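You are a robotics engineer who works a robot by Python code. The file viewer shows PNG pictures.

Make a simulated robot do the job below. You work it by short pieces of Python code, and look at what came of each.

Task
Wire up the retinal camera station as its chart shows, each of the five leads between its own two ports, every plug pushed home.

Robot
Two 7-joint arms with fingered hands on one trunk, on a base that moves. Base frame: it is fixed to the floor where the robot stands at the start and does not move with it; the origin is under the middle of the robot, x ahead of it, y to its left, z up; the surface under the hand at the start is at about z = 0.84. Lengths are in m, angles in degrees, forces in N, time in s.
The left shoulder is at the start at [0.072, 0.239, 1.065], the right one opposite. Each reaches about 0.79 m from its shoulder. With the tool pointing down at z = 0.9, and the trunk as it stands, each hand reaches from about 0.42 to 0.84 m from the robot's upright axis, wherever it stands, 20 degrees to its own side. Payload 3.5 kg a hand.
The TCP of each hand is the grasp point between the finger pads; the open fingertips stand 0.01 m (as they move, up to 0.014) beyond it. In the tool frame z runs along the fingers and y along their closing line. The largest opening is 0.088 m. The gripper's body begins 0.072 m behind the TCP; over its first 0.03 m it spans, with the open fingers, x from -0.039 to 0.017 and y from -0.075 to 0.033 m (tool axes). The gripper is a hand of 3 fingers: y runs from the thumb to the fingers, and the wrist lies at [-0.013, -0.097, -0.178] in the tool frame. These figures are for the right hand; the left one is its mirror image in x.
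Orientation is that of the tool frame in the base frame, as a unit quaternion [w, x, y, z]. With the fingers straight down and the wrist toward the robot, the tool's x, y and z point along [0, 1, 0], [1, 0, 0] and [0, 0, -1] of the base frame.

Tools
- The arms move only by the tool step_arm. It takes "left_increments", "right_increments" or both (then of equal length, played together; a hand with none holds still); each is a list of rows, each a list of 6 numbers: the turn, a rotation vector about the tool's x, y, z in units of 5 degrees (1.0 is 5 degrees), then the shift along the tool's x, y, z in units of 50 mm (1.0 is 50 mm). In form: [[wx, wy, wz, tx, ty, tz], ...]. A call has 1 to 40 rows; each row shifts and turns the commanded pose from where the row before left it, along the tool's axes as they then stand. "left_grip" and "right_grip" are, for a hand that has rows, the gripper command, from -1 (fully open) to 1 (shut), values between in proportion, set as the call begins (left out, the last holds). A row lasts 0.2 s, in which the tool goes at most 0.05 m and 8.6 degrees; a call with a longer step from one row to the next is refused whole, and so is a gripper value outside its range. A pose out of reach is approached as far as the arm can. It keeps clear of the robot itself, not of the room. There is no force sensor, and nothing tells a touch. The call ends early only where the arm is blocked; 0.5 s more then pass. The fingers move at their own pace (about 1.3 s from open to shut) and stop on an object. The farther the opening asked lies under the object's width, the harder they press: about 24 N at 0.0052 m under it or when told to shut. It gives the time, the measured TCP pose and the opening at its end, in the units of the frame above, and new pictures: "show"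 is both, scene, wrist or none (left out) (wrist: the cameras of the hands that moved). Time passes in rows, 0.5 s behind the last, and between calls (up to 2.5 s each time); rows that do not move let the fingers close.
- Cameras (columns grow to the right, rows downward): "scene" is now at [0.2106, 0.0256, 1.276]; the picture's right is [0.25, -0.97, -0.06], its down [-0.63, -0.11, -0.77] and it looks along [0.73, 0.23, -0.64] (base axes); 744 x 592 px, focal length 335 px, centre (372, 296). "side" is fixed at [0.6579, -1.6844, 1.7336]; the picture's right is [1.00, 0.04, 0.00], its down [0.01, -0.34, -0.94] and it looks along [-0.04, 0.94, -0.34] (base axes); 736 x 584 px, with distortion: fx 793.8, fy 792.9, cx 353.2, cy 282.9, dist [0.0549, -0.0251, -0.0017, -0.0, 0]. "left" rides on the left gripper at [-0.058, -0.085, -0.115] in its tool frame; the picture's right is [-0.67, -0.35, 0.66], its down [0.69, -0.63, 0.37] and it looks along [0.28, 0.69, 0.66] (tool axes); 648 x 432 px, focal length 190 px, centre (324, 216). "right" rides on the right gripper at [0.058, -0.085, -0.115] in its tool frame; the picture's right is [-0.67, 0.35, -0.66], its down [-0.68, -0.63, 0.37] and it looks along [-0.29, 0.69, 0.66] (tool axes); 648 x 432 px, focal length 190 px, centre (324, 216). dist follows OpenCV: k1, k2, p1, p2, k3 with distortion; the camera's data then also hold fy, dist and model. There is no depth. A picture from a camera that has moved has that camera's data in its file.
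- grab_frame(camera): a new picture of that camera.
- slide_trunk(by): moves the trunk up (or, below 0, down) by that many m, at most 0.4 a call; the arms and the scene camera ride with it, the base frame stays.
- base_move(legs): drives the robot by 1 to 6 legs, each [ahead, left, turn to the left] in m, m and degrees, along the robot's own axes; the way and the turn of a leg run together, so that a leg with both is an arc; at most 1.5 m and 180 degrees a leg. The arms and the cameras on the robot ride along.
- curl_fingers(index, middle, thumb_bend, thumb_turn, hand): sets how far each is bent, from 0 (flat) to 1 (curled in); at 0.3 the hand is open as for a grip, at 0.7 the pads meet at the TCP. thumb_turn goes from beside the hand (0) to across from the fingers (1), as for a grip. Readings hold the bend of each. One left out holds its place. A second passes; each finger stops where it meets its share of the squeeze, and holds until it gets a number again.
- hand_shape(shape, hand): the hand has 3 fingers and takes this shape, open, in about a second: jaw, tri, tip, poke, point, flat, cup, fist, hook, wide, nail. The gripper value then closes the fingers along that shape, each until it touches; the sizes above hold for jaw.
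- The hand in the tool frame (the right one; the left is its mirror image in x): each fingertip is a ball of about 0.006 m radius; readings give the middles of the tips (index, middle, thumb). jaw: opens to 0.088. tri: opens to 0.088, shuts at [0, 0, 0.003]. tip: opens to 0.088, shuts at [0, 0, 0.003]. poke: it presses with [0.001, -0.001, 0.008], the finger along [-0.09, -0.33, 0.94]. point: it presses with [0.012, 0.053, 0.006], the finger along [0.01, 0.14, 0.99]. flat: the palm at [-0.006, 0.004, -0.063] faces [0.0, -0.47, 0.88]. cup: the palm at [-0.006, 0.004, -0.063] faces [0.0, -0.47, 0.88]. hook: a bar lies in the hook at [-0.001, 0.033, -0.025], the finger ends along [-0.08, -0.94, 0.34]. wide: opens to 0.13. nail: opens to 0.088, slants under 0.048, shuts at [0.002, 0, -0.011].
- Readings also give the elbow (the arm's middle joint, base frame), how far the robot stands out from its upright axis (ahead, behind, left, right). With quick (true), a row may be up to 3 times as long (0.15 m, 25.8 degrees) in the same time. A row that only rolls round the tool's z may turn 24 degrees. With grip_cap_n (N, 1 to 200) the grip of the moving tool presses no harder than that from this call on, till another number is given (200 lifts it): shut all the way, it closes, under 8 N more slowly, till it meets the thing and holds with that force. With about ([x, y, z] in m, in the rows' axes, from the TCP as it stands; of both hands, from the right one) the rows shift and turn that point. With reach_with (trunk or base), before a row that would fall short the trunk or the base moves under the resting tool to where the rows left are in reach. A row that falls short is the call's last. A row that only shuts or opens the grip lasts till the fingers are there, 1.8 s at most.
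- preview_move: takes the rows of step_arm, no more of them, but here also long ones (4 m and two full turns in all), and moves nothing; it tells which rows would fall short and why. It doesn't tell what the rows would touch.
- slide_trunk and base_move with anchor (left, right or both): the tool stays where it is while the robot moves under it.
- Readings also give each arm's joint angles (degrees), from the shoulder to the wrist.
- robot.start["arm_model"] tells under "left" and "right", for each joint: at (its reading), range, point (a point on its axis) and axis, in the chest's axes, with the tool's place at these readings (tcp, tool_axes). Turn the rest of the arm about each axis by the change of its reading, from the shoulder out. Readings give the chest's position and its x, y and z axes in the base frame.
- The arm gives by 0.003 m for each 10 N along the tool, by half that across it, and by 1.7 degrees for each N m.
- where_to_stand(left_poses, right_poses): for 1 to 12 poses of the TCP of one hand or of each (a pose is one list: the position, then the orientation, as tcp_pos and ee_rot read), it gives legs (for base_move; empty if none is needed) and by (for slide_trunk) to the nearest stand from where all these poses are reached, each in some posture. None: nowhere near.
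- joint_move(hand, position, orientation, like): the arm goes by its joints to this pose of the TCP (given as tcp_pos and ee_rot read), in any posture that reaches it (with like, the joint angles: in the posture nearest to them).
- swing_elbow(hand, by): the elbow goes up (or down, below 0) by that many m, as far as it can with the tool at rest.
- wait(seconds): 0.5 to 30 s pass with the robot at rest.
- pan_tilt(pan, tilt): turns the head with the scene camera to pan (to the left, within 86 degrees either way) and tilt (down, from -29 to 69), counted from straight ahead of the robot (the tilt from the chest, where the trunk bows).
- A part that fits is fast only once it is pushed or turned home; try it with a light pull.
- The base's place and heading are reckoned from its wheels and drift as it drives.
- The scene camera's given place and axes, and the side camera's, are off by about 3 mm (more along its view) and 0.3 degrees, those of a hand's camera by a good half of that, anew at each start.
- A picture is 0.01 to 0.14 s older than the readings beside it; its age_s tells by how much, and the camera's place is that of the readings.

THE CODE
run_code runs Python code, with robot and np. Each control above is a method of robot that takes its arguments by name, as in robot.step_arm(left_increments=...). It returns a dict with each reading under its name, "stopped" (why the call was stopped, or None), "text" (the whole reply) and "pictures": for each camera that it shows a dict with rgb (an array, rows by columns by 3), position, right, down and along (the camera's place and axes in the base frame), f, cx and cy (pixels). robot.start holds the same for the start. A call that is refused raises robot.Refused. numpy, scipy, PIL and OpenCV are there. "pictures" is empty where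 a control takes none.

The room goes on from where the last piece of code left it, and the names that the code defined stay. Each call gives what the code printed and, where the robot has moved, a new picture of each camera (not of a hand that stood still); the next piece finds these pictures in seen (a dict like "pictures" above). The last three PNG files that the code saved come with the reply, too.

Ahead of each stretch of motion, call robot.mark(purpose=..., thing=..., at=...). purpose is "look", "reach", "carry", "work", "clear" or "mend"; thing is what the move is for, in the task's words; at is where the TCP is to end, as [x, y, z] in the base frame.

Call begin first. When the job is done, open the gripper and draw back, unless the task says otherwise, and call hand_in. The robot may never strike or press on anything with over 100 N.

Request:
begin()

```text
The code runs in /workdir/runs/start0.
clock: 0.0
left_tcp_pos: [0.3268, 0.4559, 1.2356]
left_ee_rot: [0.0, 0.707, 0.707, -0.001]
left_grip_width: 0.088
left_shape: jaw
left_bend: [0.3, 0.3, 0.3, 0.97]
left_fingertips: [[-0.0045, 0.0487, 0.0019], [0.0089, 0.05, 0.0031], [0.0002, -0.0501, 0.0011]]
left_joint angles: [-34.8, 104.6, 111.2, 92.8, 164.4, -149.8, 80.3]
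left_elbow: [0.0955, 0.5218, 1.1656]
right_tcp_pos: [0.4435, 0.0458, 1.3091]
right_ee_rot: [0.0, 0.707, 0.707, -0.001]
right_grip_width: 0.0877
right_shape: jaw
right_bend: [0.3, 0.3, 0.3, 0.97]
right_fingertips: [[0.0052, 0.0492, 0.0016], [-0.0094, 0.0498, 0.0028], [-0.0007, -0.0501, 0.0009]]
right_joint angles: [166.0, 34.6, -93.9, 61.9, -103.3, 117.5, -158.9]
right_elbow: [0.2369, -0.2044, 1.3604]
trunk travel left (down, up): [-0.15, 0.305]
robot x, y, heading: [0.0028, 0.0028, 0.0]
stands out: [0.506, 0.234, 0.586, 0.285]
chest position: [0.0451, 0.0025, 1.0677]
chest axes: [[0.9697, -0.0005, -0.2443], [0.0, 1.0, -0.0018], [0.2443, 0.0018, 0.9697]]
head pan, tilt: [14.7, 26.2]
at 0 s; pictures: scene, right, left, side
```

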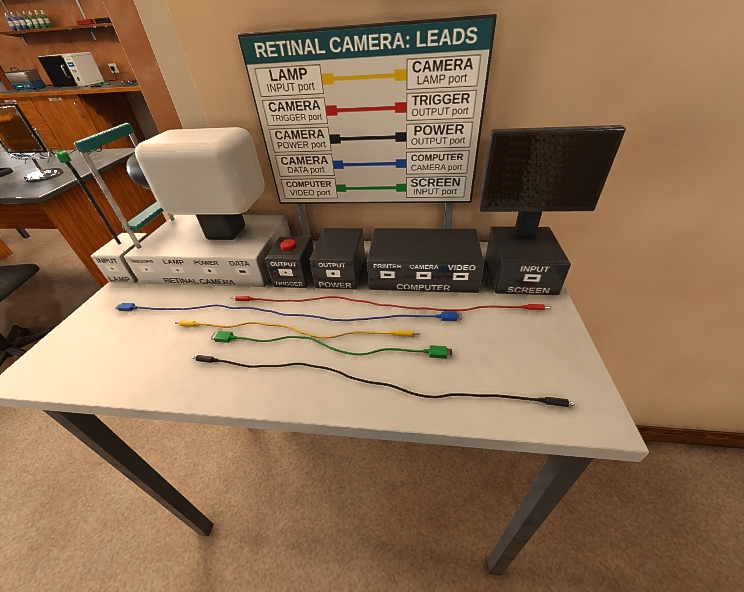

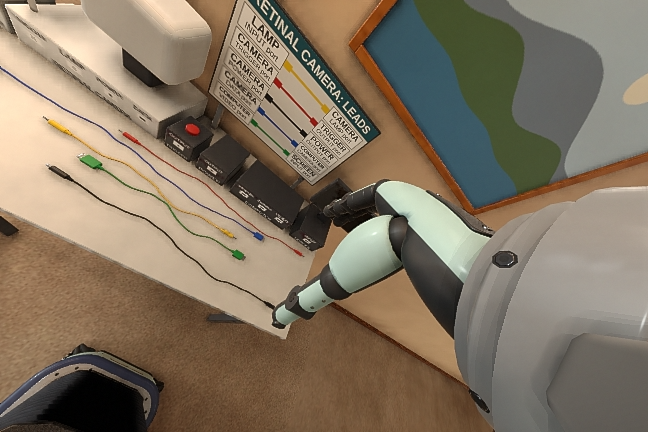

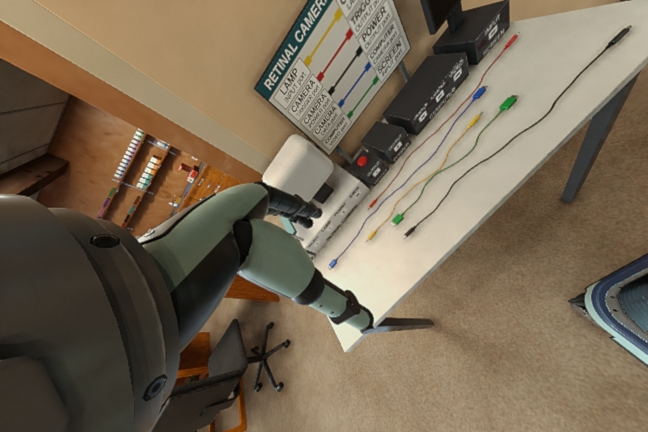

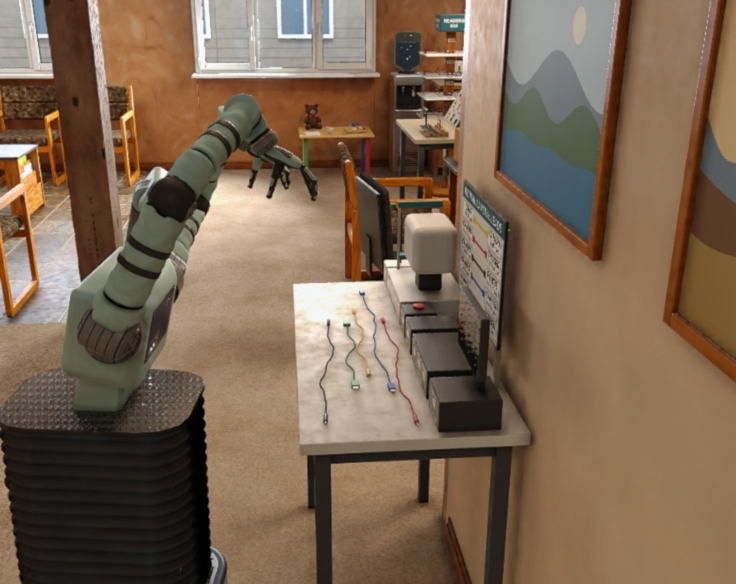

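```python
import numpy as np, cv2
from PIL import Image
print(robot.start.keys())
print({k:(v if k!='pictures' else None) for k,v in robot.start.items()})
P0=robot.start['pictures']
for k,v in P0.items(): print(k,{a:(b if a!='rgb' else b.shape) for a,b in v.items()})
def crop(pic,box,s,name):
    im=Image.fromarray(pic['rgb'].astype(np.uint8)).crop(box)
    im=im.resize((im.width*s,im.height*s),Image.LANCZOS); im.save(name)
crop(P0['scene'],(80,200,340,380),5,'a.png')
crop(P0['scene'],(330,200,600,420),5,'b.png')
crop(P0['scene'],(230,10,510,220),4,'c.png')
```

```text
dict_keys(['stopped', 'text', 'clock', 'left_tcp_pos', 'left_ee_rot', 'left_grip_width', 'left_shape', 'left_bend', 'left_fingertips', 'left_joint angles', 'left_elbow', 'right_tcp_pos', 'right_ee_rot', 'right_grip_width', 'right_shape', 'right_bend', 'right_fingertips', 'right_joint angles', 'right_elbow', 'trunk travel left (down, up)', 'robot x, y, heading', 'stands out', 'chest position', 'chest axes', 'head pan, tilt', 'pictures', 'arm_model'])
{'stopped': None, 'text': 'clock: 0.0\nleft_tcp_pos: [0.3268, 0.4559, 1.2356]\nleft_ee_rot: [0.0, 0.707, 0.707, -0.001]\nleft_grip_width: 0.088\nleft_shape: jaw\nleft_bend: [0.3, 0.3, 0.3, 0.97]\nleft_fingertips: [[-0.0045, 0.0487, 0.0019], [0.0089, 0.05, 0.0031], [0.0002, -0.0501, 0.0011]]\nleft_joint angles: [-34.8, 104.6, 111.2, 92.8, 164.4, -149.8, 80.3]\nleft_elbow: [0.0955, 0.5218, 1.1656]\nright_tcp_pos: [0.4435, 0.0458, 1.3091]\nright_ee_rot: [0.0, 0.707, 0.707, -0.001]\nright_grip_width: 0.0877\nright_shape: jaw\nright_bend: [0.3, 0.3, 0.3, 0.97]\nright_fingertips: [[0.0052, 0.0492, 0.0016], [-0.0094, 0.0498, 0.0028], [-0.0007, -0.0501, 0.0009]]\nright_joint angles: [166.0, 34.6, -93.9, 61.9, -103.3, 117.5, -158.9]\nright_elbow: [0.2369, -0.2044, 1.3604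]\ntrunk travel left (down, up): [-0.15, 0.305]\nrobot x, y, heading: [0.0028, 0.0028, 0.0]\nstands out: [0.506, 0.234, 0.586, 0.285]\nchest position: [0.0451, 0.0025, 1.0677]\nchest axes: [[0.9697, -0.0005, -0.2443], [0.0, 1.0, -0.0018], [0.2443, 0.0018, 0.9697]]\nhead pan, tilt: [14.7, 26.2]', 'clock': 0.0, 'left_tcp_pos': [0.3268, 0.4559, 1.2356], 'left_ee_rot': [0.0, 0.707, 0.707, -0.001], 'left_grip_width': 0.088, 'left_shape': 'jaw', 'left_bend': [0.3, 0.3, 0.3, 0.97], 'left_fingertips': [[-0.0045, 0.0487, 0.0019], [0.0089, 0.05, 0.0031], [0.0002, -0.0501, 0.0011]], 'left_joint angles': [-34.8, 104.6, 111.2, 92.8, 164.4, -149.8, 80.3], 'left_elbow': [0.0955, 0.5218, 1.1656], 'right_tcp_pos': [0.4435, 0.0458, 1.3091], 'right_ee_rot': [0.0, 0.707, 0.707, -0.001], 'right_grip_width': 0.0877, 'right_shape': 'jaw', 'right_bend': [0.3, 0.3, 0.3, 0.97], 'right_fingertips': [[0.0052, 0.0492, 0.0016], [-0.0094, 0.0498, 0.0028], [-0.0007, -0.0501, 0.0009]], 'right_joint angles': [166.0, 34.6, -93.9, 61.9, -103.3, 117.5, -158.9], 'right_elbow': [0.2369, -0.2044, 1.3604], 'trunk travel left (down, up)': [-0.15, 0.305], 'robot x, y, heading': [0.0028, 0.0028, 0.0], 'stands out': [0.506, 0.234, 0.586, 0.285], 'chest position': [0.0451, 0.0025, 1.0677], 'chest axes': [[0.9697, -0.0005, -0.2443], [0.0, 1.0, -0.0018], [0.2443, 0.0018, 0.9697]], 'head pan, tilt': [14.7, 26.2], 'pictures': None, 'arm_model': {'left': {'at': [-34.84, 104.64, 111.21, 92.76, 164.39, -149.83, 80.27], 'range': [[-66.0, 170.0], [-23.0, 147.0], [-147.0, 147.0], [2.0, 144.0], [-164.0, 164.0], [-164.0, 164.0], [-172.0, 172.0]], 'point': [[0.0369, 0.1711, 0.001], [0.0255, 0.2374, 0.0045], [0.0231, 0.3245, 0.0282], [0.0242, 0.5207, 0.1105], [0.0451, 0.5212, 0.2042], [0.0905, 0.4638, 0.3843], [0.1334, 0.4639, 0.3498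]], 'axis': [[0.0012, -0.9548, -0.2972], [0.8222, 0.1702, -0.5432], [0.0265, -0.9647, -0.262], [0.9722, 0.0859, -0.2178], [-0.2336, 0.2951, -0.9265], [-0.9241, -0.1457, -0.3533], [-0.7801, -0.0023, 0.6257]], 'slides': [False, False, False, False, False, False, False], 'tcp': [0.2282, 0.4516, 0.2358], 'tool_axes': [[-0.0005, 1.0, 0.003], [0.9692, -0.0003, 0.2465], [0.2464, 0.003, -0.9692]]}, 'right': {'at': [166.03, 34.64, -93.94, 61.86, -103.29, 117.5, -158.87], 'range': [[-66.0, 170.0], [-23.0, 147.0], [-147.0, 147.0], [2.0, 144.0], [-164.0, 164.0], [-164.0, 164.0], [-172.0, 172.0]], 'point': [[0.037, -0.175, 0.0004], [0.0418, -0.2308, 0.0378], [0.0623, -0.2321, 0.1257], [0.1143, -0.2066, 0.3304], [0.1392, -0.1412, 0.3961], [0.1839, 0.0272, 0.4823], [0.2267, 0.0274, 0.4478]], 'axis': [[-0.0003, -0.9559, 0.2938], [0.9711, -0.0705, -0.2281], [0.2277, -0.0146, 0.9736], [-0.9638, 0.1389, 0.2275], [0.2296, 0.8663, 0.4437], [0.1925, 0.8101, -0.5539], [0.7792, 0.0037, -0.6268]], 'slides': [False, False, False, False, False, False, False], 'tcp': [0.3213, 0.0406, 0.3337], 'tool_axes': [[-0.0018, 1.0, 0.0036], [0.9695, 0.0009, 0.245], [0.245, 0.0039, -0.9695]]}}}
scene {'position': array([0.2106, 0.0256, 1.276 ]), 'right': array([ 0.2464, -0.9673, -0.0603]), 'down': array([-0.6336, -0.1137, -0.7652]), 'along': array([ 0.7333,  0.2267, -0.6409]), 'f': 335.4, 'cx': 372.0, 'cy': 296.0, 'age_s': 0.107, 'rgb': (592, 744, 3)}
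right {'position': array([0.3595, 0.1041, 1.4246]), 'right': array([ 0.3512, -0.6704,  0.6536]), 'down': array([-0.6291, -0.686 , -0.3656]), 'along': array([ 0.6935, -0.2827, -0.6626]), 'f': 190.0, 'cx': 324.0, 'cy': 216.0, 'age_s': 0.09, 'rgb': (432, 648, 3)}
left {'position': array([0.2426, 0.3998, 1.3521]), 'right': array([-0.3484, -0.6708, -0.6548]), 'down': array([-0.6295,  0.685 , -0.3668]), 'along': array([ 0.6945,  0.2843, -0.6609]), 'f': 190.0, 'cx': 324.0, 'cy': 216.0, 'age_s': 0.09, 'rgb': (432, 648, 3)}
side {'position': array([ 0.6579, -1.6844,  1.7336]), 'right': array([0.9991, 0.0434, 0.    ]), 'down': array([ 0.0149, -0.3419, -0.9396]), 'along': array([-0.0408,  0.9387, -0.3423]), 'f': 793.8, 'cx': 353.2, 'cy': 282.9, 'fy': 792.9, 'dist': array([ 0.0549, -0.0251, -0.0017, -0.    ,  0.    ]), 'model': 'radial', 'age_s': 0.084, 'rgb': (584, 736, 3)}
at 0 s; pictures: a.png, b.png, c.png
```

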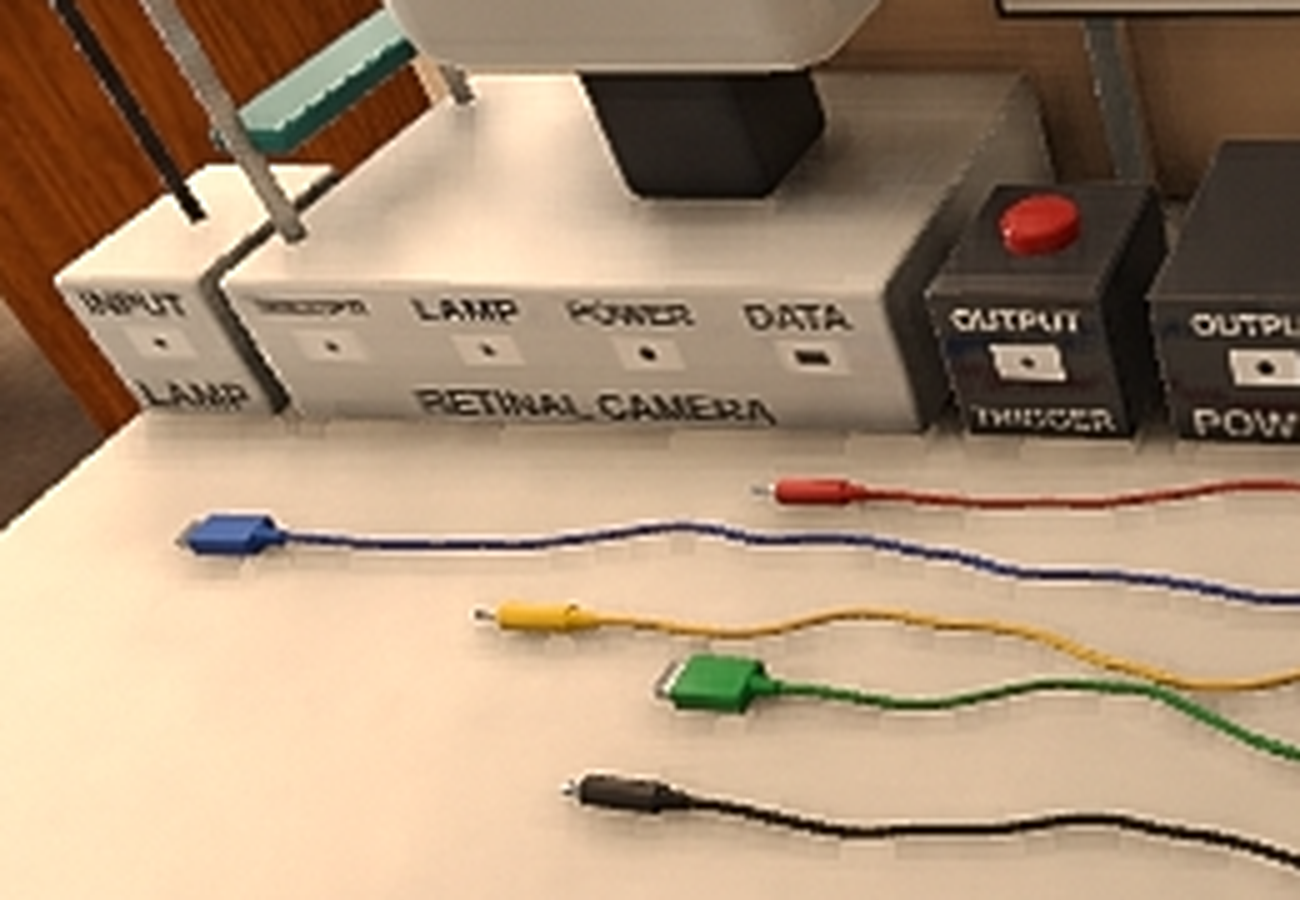

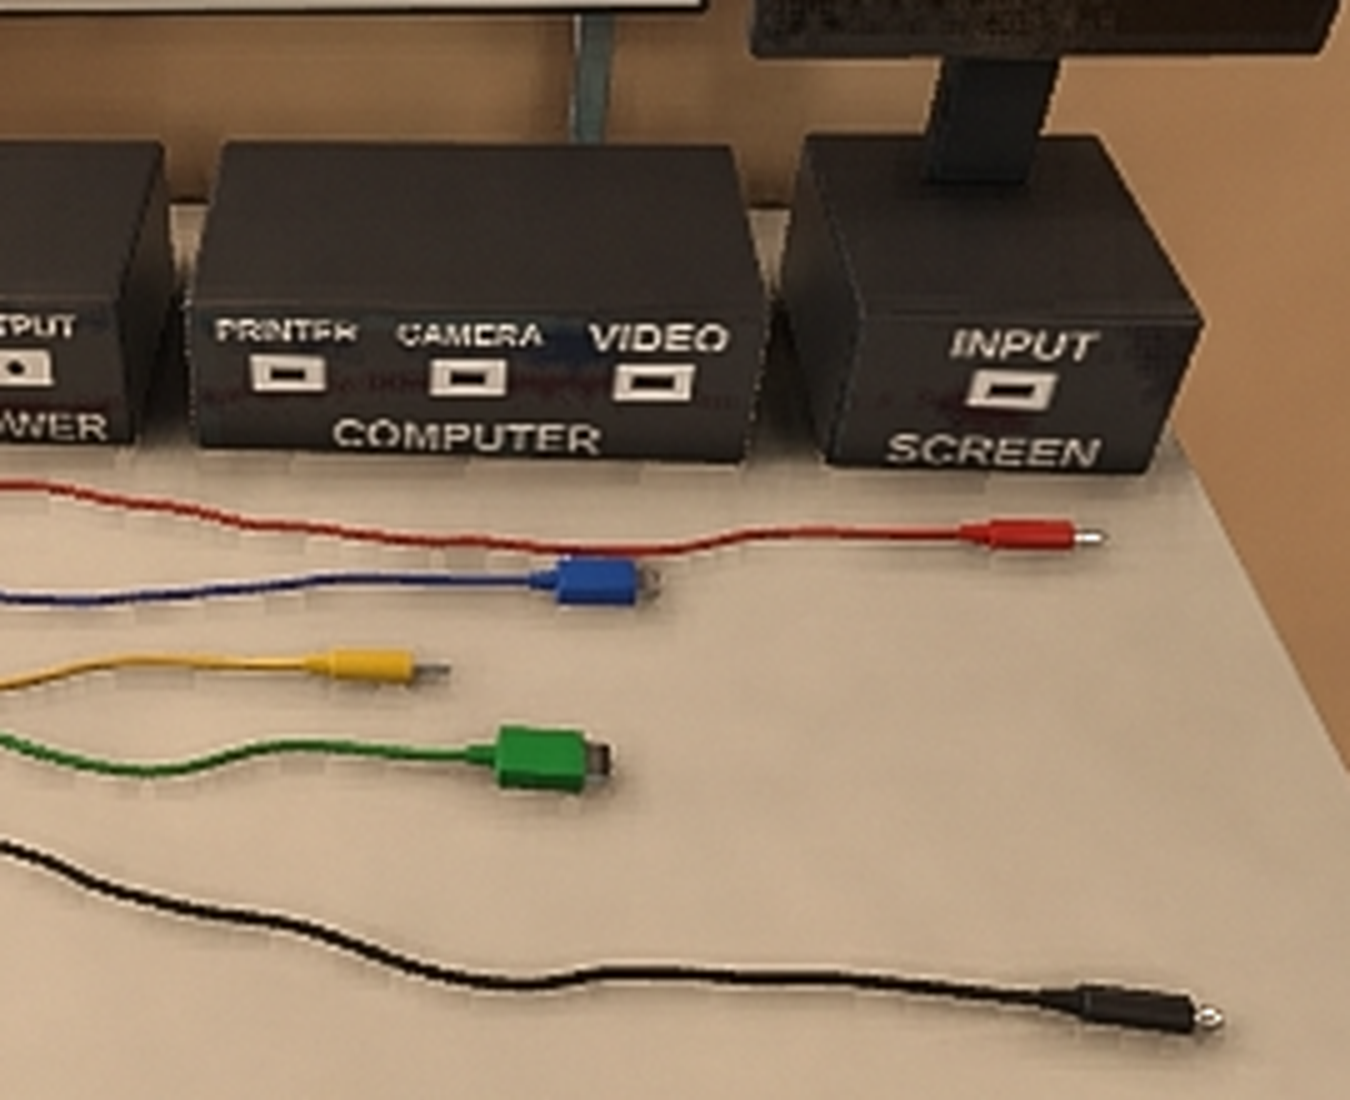

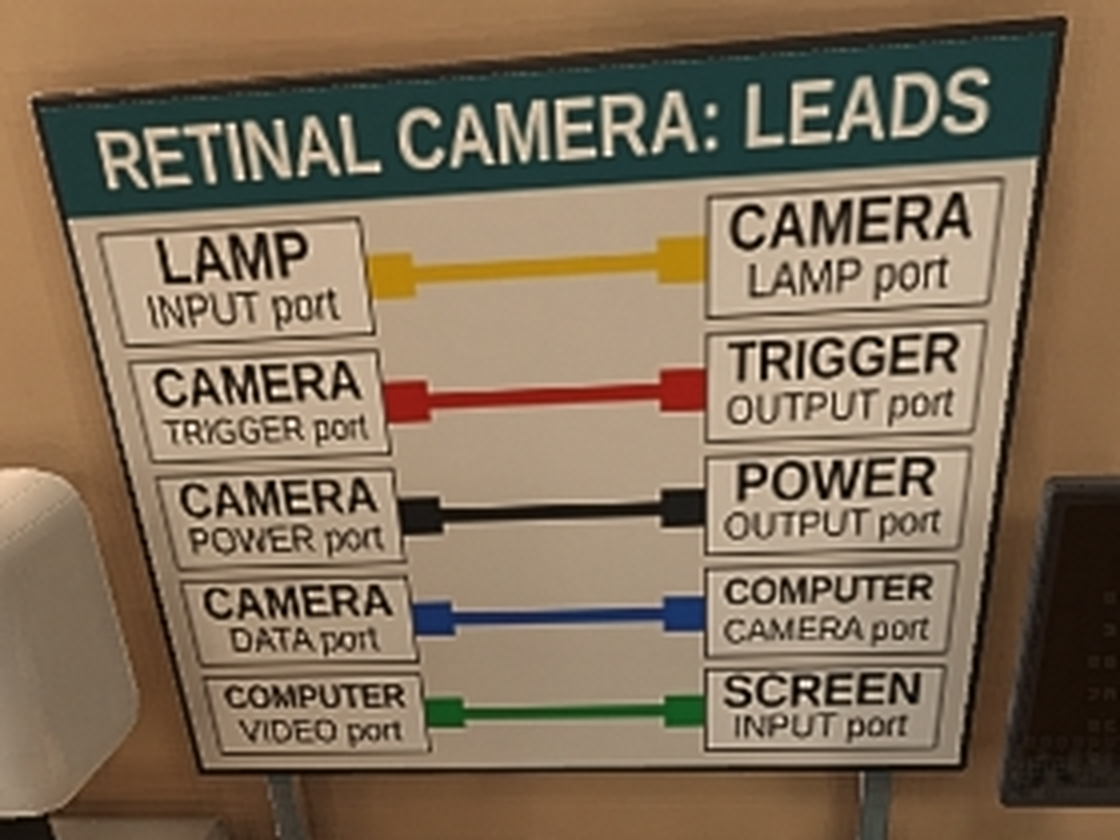

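```python
from PIL import ImageDraw
from scipy.spatial.transform import Rotation as Rot
def ray(pic,u,v):
    x=(u-pic['cx'])/pic['f']; y=(v-pic['cy'])/pic.get('fy',pic['f'])
    if 'dist' in pic:
        p=cv2.undistortPoints(np.array([[[x,y]]],float),np.eye(3),np.array(pic['dist'],float))[0,0]; x,y=p
    d=x*np.array(pic['right'])+y*np.array(pic['down'])+np.array(pic['along'])
    return np.array(pic['position']),d/np.linalg.norm(d)
def proj(pic,P):
    d=np.array(P,float)-pic['position']
    x=d@pic['right']/(d@pic['along']); y=d@pic['down']/(d@pic['along'])
    if 'dist' in pic:
        k1,k2,p1,p2,k3=pic['dist']; r2=x*x+y*y; s=1+k1*r2+k2*r2*r2+k3*r2**3
        x,y=x*s+2*p1*x*y+p2*(r2+2*x*x), y*s+p1*(r2+2*y*y)+2*p2*x*y
    return np.array([pic['cx']+pic['f']*x,pic['cy']+pic.get('fy',pic['f'])*y])
def tri(obs):
    A=np.zeros((3,3));b=np.zeros(3)
    for pic,u,v in obs:
        o,d=ray(pic,u,v); M=np.eye(3)-np.outer(d,d); A+=M;b+=M@o
    P=np.linalg.solve(A,b)
    return P,[np.round(proj(p,P)-[u,v],1) for p,u,v in obs]
def onz(pic,u,v,z):
    o,d=ray(pic,u,v); return o+d*(z-o[2])/d[2]
def onplane(pic,u,v,p0,n):
    o,d=ray(pic,u,v); return o+d*((np.array(p0)-o)@n)/(d@n)
def gcrop(pic,box,s,name,step=10,pts=None,gamma=1.0):
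    a=pic['rgb'].astype(np.uint8)
    if gamma!=1: a=(255*(a/255.)**gamma).astype(np.uint8)
    im=Image.fromarray(a).crop(box)
    im=im.resize((im.width*s,im.height*s),Image.BICUBIC); d=ImageDraw.Draw(im)
    if step:
      for u in range((box[0]//step+1)*step,box[2],step):
        X=(u-box[0]+.5)*s; d.line([X,0,X,8],fill=(0,255,255)); d.text((X+2,8),str(u),fill=(0,255,255))
      for v in range((box[1]//step+1)*step,box[3],step):
        Y=(v-box[1]+.5)*s; d.line([0,Y,8,Y],fill=(0,255,255)); d.text((10,Y-4),str(v),fill=(0,255,255))
    for p in (pts or []):
        u,v=proj(pic,p) if len(p)==3 else p
        X=(u-box[0]+.5)*s;Y=(v-box[1]+.5)*s
        d.line([X-5,Y,X+5,Y],fill=(255,0,255));d.line([X,Y-5,X,Y+5],fill=(255,0,255))
    im.save(name)
gcrop(P0['side'],(280,240,540,460),5,'a.png')
gcrop(P0['right'],(0,0,340,340),4,'b.png',20)
gcrop(P0['left'],(290,0,648,300),4,'c.png',20)
```

```text
at 0 s; pictures: a.png, b.png, c.png
```

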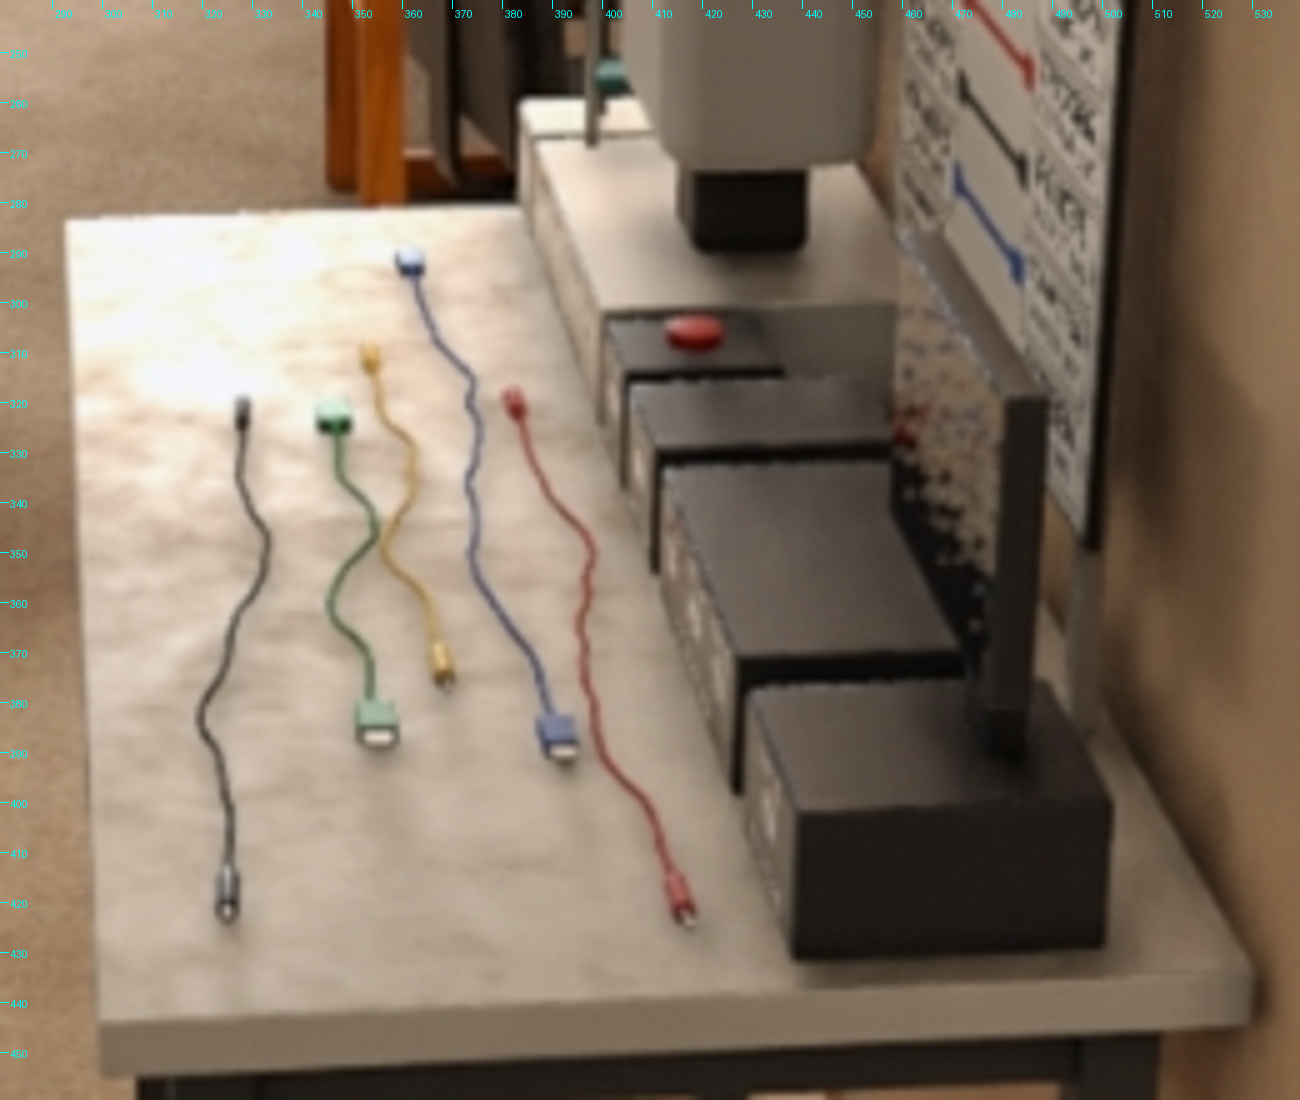

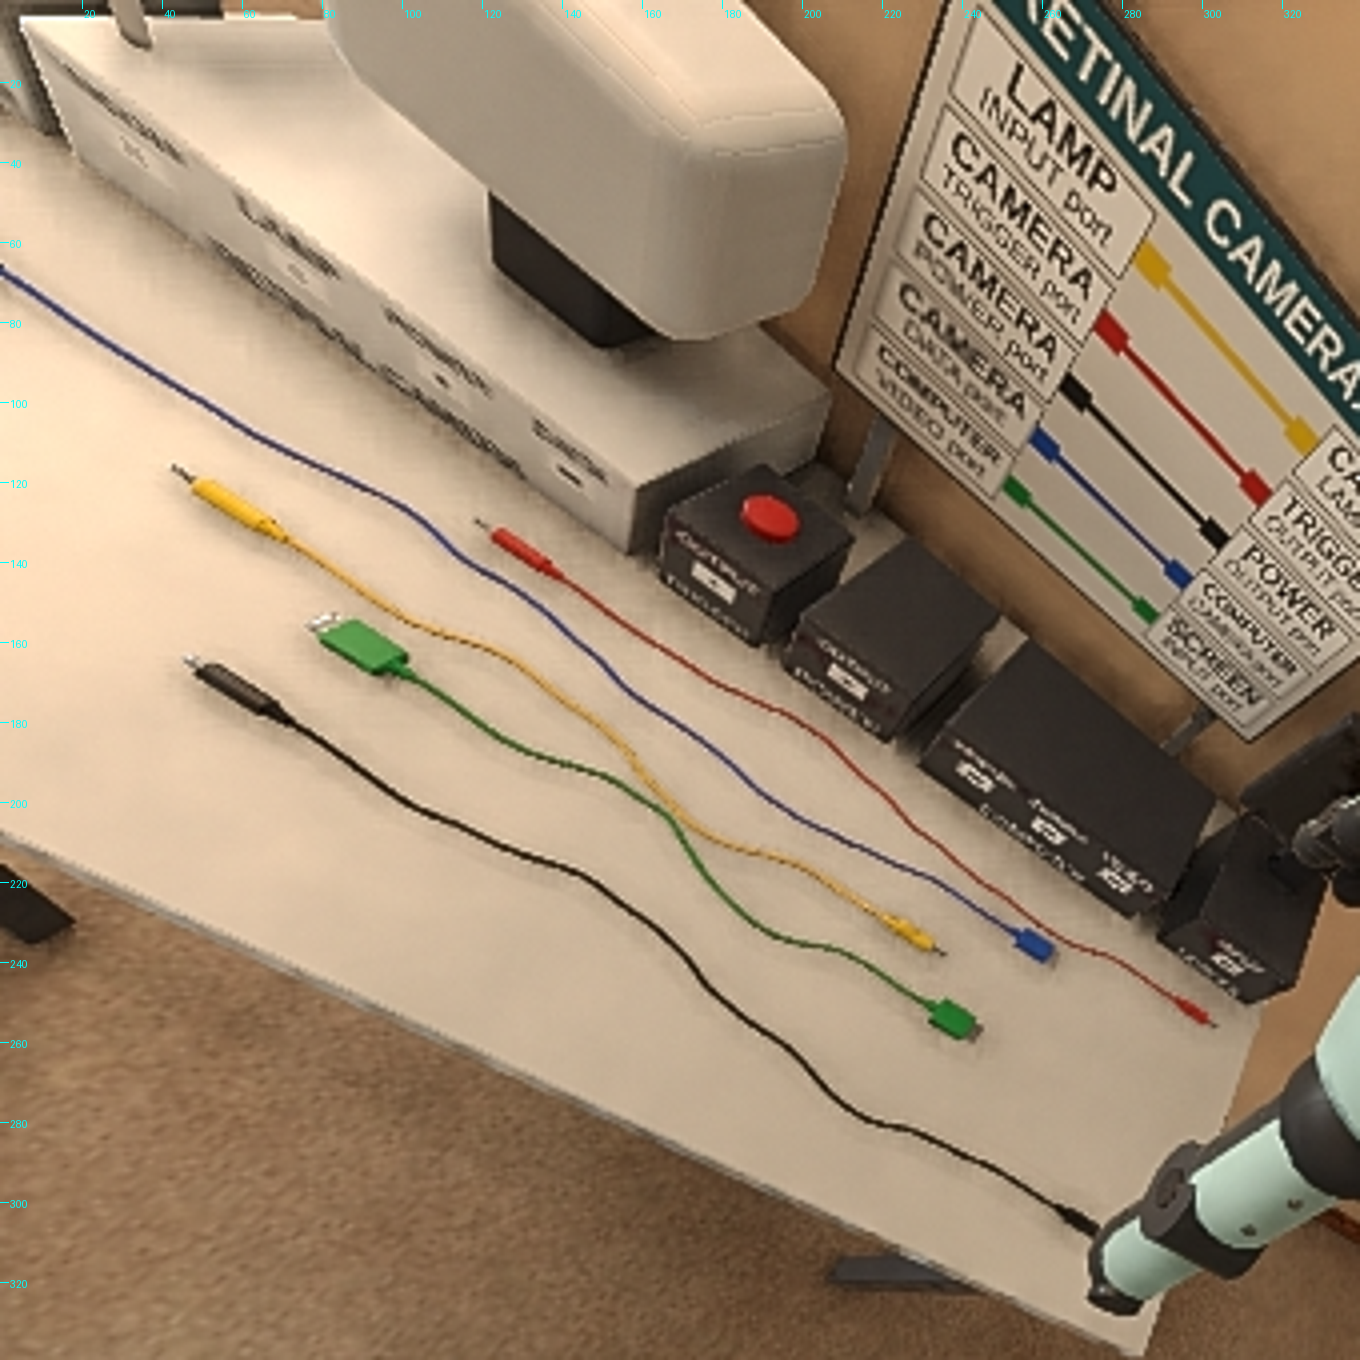

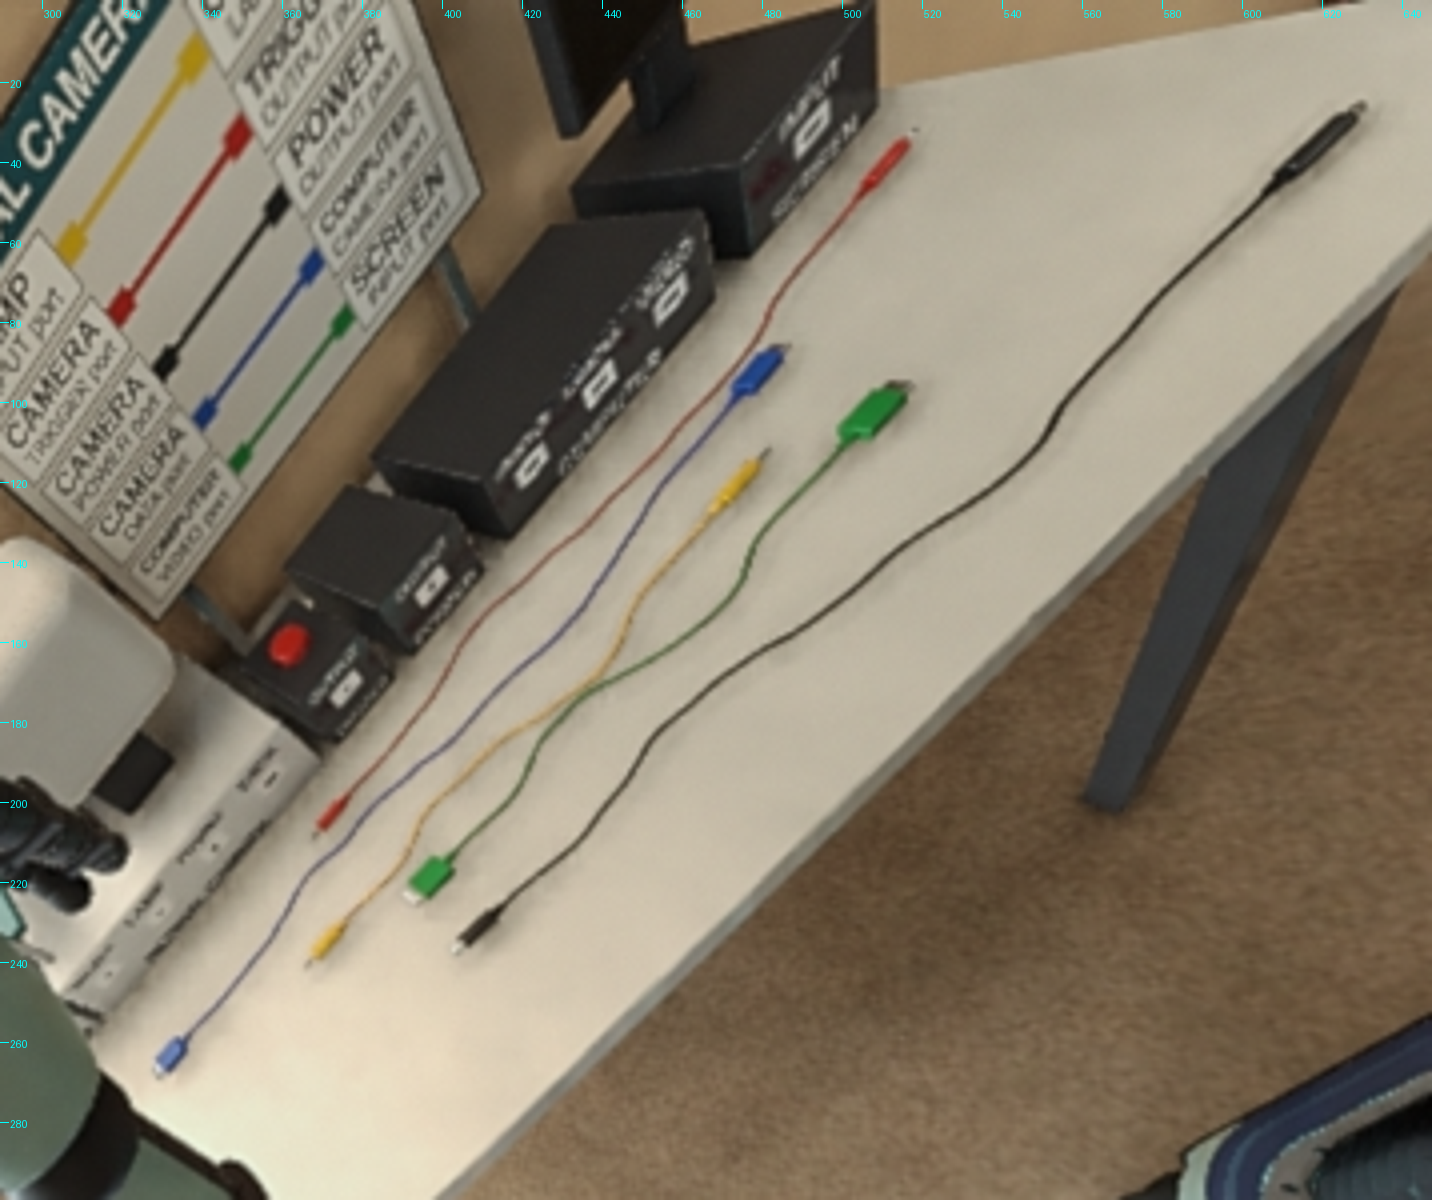

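```python
def cv(box,s): return lambda X,Y:(box[0]+X/s-.5,box[1]+Y/s-.5)
sa=cv((80,200),5); sb=cv((330,200),5); sd=cv((280,240),5); rr=cv((0,0),4); ll=cv((290,0),4)
S,D,Rr,L=P0['scene'],P0['side'],P0['right'],P0['left']
pts={
'redL':[(S,*sa(812,491)),(D,*sd(514,401)),(Rr,*rr(516,548)),(L,*ll(329,816))],
'blueL':[(S,*sa(230,535)),(D,*sd(410,262)),(L,*ll(170,1055))],
'yelL':[(S,*sa(536,616)),(D,*sd(370,357)),(Rr,*rr(229,504)),(L,*ll(325,944))],
'grnL':[(S,*sa(715,684)),(D,*sd(333,417)),(Rr,*rr(360,645)),(L,*ll(429,877))],
'blkL':[(S,*sa(620,792)),(D,*sd(242,412)),(Rr,*rr(232,687)),(L,*ll(474,931))],
'redR':[(S,*sb(1031,534)),(D,*sd(680,897)),(Rr,*rr(1195,1011)),(L,*ll(891,162))],
'blueR':[(S,*sb(597,582)),(D,*sd(558,734)),(Rr,*rr(1035,945)),(L,*ll(759,371))],
'yelR':[(S,*sb(372,665)),(D,*sd(441,665)),(Rr,*rr(917,935)),(L,*ll(741,479))],
'grnR':[(S,*sb(541,759)),(D,*sd(376,722)),(Rr,*rr(953,1019)),(L,*ll(874,410))],
'blkR':[(S,*sb(1137,1007)),(D,*sd(227,892)),(L,*ll(1322,140))],
'p_lamp':[(S,*sa(159,343))],
'p_ctrig':[(S,*sa(332,346)),(Rr,*rr(133,152)),(L,*ll(110,972))],
'p_clamp':[(S,*sa(488,350)),(Rr,*rr(297,273)),(L,*ll(161,912))],
'p_cpow':[(S,*sa(648,354)),(Rr,*rr(443,381)),(L,*ll(215,848))],
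'p_cdata':[(S,*sa(812,358)),(Rr,*rr(569,476)),(L,*ll(271,780))],
'p_trig':[(S,*sa(1027,362)),(Rr,*rr(713,581)),(L,*ll(346,689))],
'p_pow':[(S,*sa(1266,368)),(Rr,*rr(848,682)),(L,*ll(432,586))],
'p_print':[(S,*sb(287,374)),(Rr,*rr(976,774)),(L,*ll(533,465))],
'p_ccam':[(S,*sb(467,378)),(Rr,*rr(1050,829)),(L,*ll(600,384))],
'p_video':[(S,*sb(653,383)),(Rr,*rr(1116,879)),(L,*ll(671,300))],
'p_screen':[(S,*sb(1011,390)),(Rr,*rr(1229,962)),(L,*ll(812,127)),(D,*sd(771,815))],
'scr_corner_b':[(S,*sb(1145,474)),(D,*sd(793,959)),(Rr,*rr(1248,1004)),(L,*ll(879,104))],
'scr_corner_t':[(S,*sb(1203,322)),(D,*sd(795,812))],
'tab_corner':[(S,649,451),(D,*sd(100,1023)),(Rr,*rr(1143,1355))],
}
W={}
for k,o in pts.items():
    if len(o)>1:
        W[k],e=tri(o); print(k,np.round(W[k],4),e)
```

```text
redL [0.6509 0.4437 0.8455] [array([-0.5, -0.3]), array([ 0.4, -0. ]), array([0.1, 0.1]), array([0.4, 0.1])]
blueL [0.5825 0.6775 0.8431] [array([ 0.1, -0.2]), array([ 0.2, -0.2]), array([0.4, 0.3])]
yelL [0.5642 0.5115 0.844 ] [array([ 0.1, -0.1]), array([0.3, 0. ]), array([-0.9,  0. ]), array([ 0.1, -0.1])]
grnL [0.5472 0.4206 0.8436] [array([ 0.2, -0.6]), array([ 0.4, -0.2]), array([-0.3,  0.4]), array([0.3, 0.4])]
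blkL [0.4942 0.4232 0.8439] [array([ 0.1, -0.2]), array([0.3, 0.1]), array([-1.,  0.]), array([ 0.3, -0.1])]
redR [ 0.7285 -0.1268  0.8465] [array([-1.1, -0.6]), array([-0., -0.]), array([0.5, 0.9]), array([-0.8,  0.9])]
blueR [0.6747 0.0259 0.8463] [array([-0.7, -1. ]), array([-0. ,  0.2]), array([0.3, 0.6]), array([-0. ,  0.5])]
yelR [0.6173 0.0978 0.8468] [array([ 0.1, -1. ]), array([ 0.3, -0.1]), array([-0.1,  0.7]), array([-0.2,  0.5])]
grnR [0.5869 0.0366 0.8459] [array([-0.3, -1.2]), array([ 0.1, -0.1]), array([0.4, 0.7]), array([-0.2,  1. ])]
blkR [ 0.527  -0.1352  0.8481] [array([ 0.2, -1.2]), array([-0.4,  0.2]), array([0.1, 0.5])]
p_ctrig [0.6659 0.6767 0.8812] [array([ 0.6, -0.3]), array([-0.8, -0.5]), array([0.1, 0.1])]
p_clamp [0.6771 0.6054 0.879 ] [array([ 0.5, -0.1]), array([-0.7, -0.4]), array([0., 0.])]
p_cpow [0.6873 0.5318 0.8781] [array([ 0.6, -0. ]), array([-0.7, -0.3]), array([ 0., -0.])]
p_cdata [0.6959 0.4573 0.8792] [array([ 0.3, -0.2]), array([-0.2, -0.2]), array([0.2, 0.1])]
p_trig [0.708  0.3634 0.8803] [array([ 0.1, -0.4]), array([0. , 0.1]), array([0.1, 0.2])]
p_pow [0.7205 0.2625 0.8805] [array([ 0.1, -0.5]), array([0.1, 0.1]), array([0.2, 0.3])]
p_print [0.7343 0.1534 0.8819] [array([-0.2, -0.9]), array([0.1, 0.7]), array([-0.2,  0.4])]
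p_ccam [0.7444 0.0833 0.8811] [array([-0.1, -0.8]), array([0.1, 0.5]), array([-0.2,  0.5])]
p_video [0.7535 0.0135 0.8803] [array([-0.6, -0.7]), array([0.4, 0.6]), array([-0.2,  0.5])]
p_screen [ 0.7689 -0.1159  0.8827] [array([-0.8, -1.1]), array([0.3, 0.6]), array([0.2, 0.8]), array([ 0.4, -0.1])]
scr_corner_b [ 0.7767 -0.1728  0.844 ] [array([-1.2, -1.2]), array([ 0.4, -0.2]), array([0.6, 0.8]), array([0.1, 1.1])]
scr_corner_t [ 0.7738 -0.1741  0.915 ] [array([-0.1, -0.3]), array([-0.2,  0.3])]
tab_corner [ 0.4813 -0.2323  0.8394] [array([-3.3, -1.7]), array([-0.1,  0.3]), array([0.5, 1. ])]
at 0 s; pictures: none, as the robot has not moved
```

```python
gcrop(P0['side'],(200,80,340,220),8,'a.png',gamma=0.7)
gcrop(P0['side'],(370,180,470,320),9,'b.png')
gcrop(P0['scene'],(40,110,300,300),5,'c.png')
```

```text
at 0 s; pictures: a.png, b.png, c.png
```

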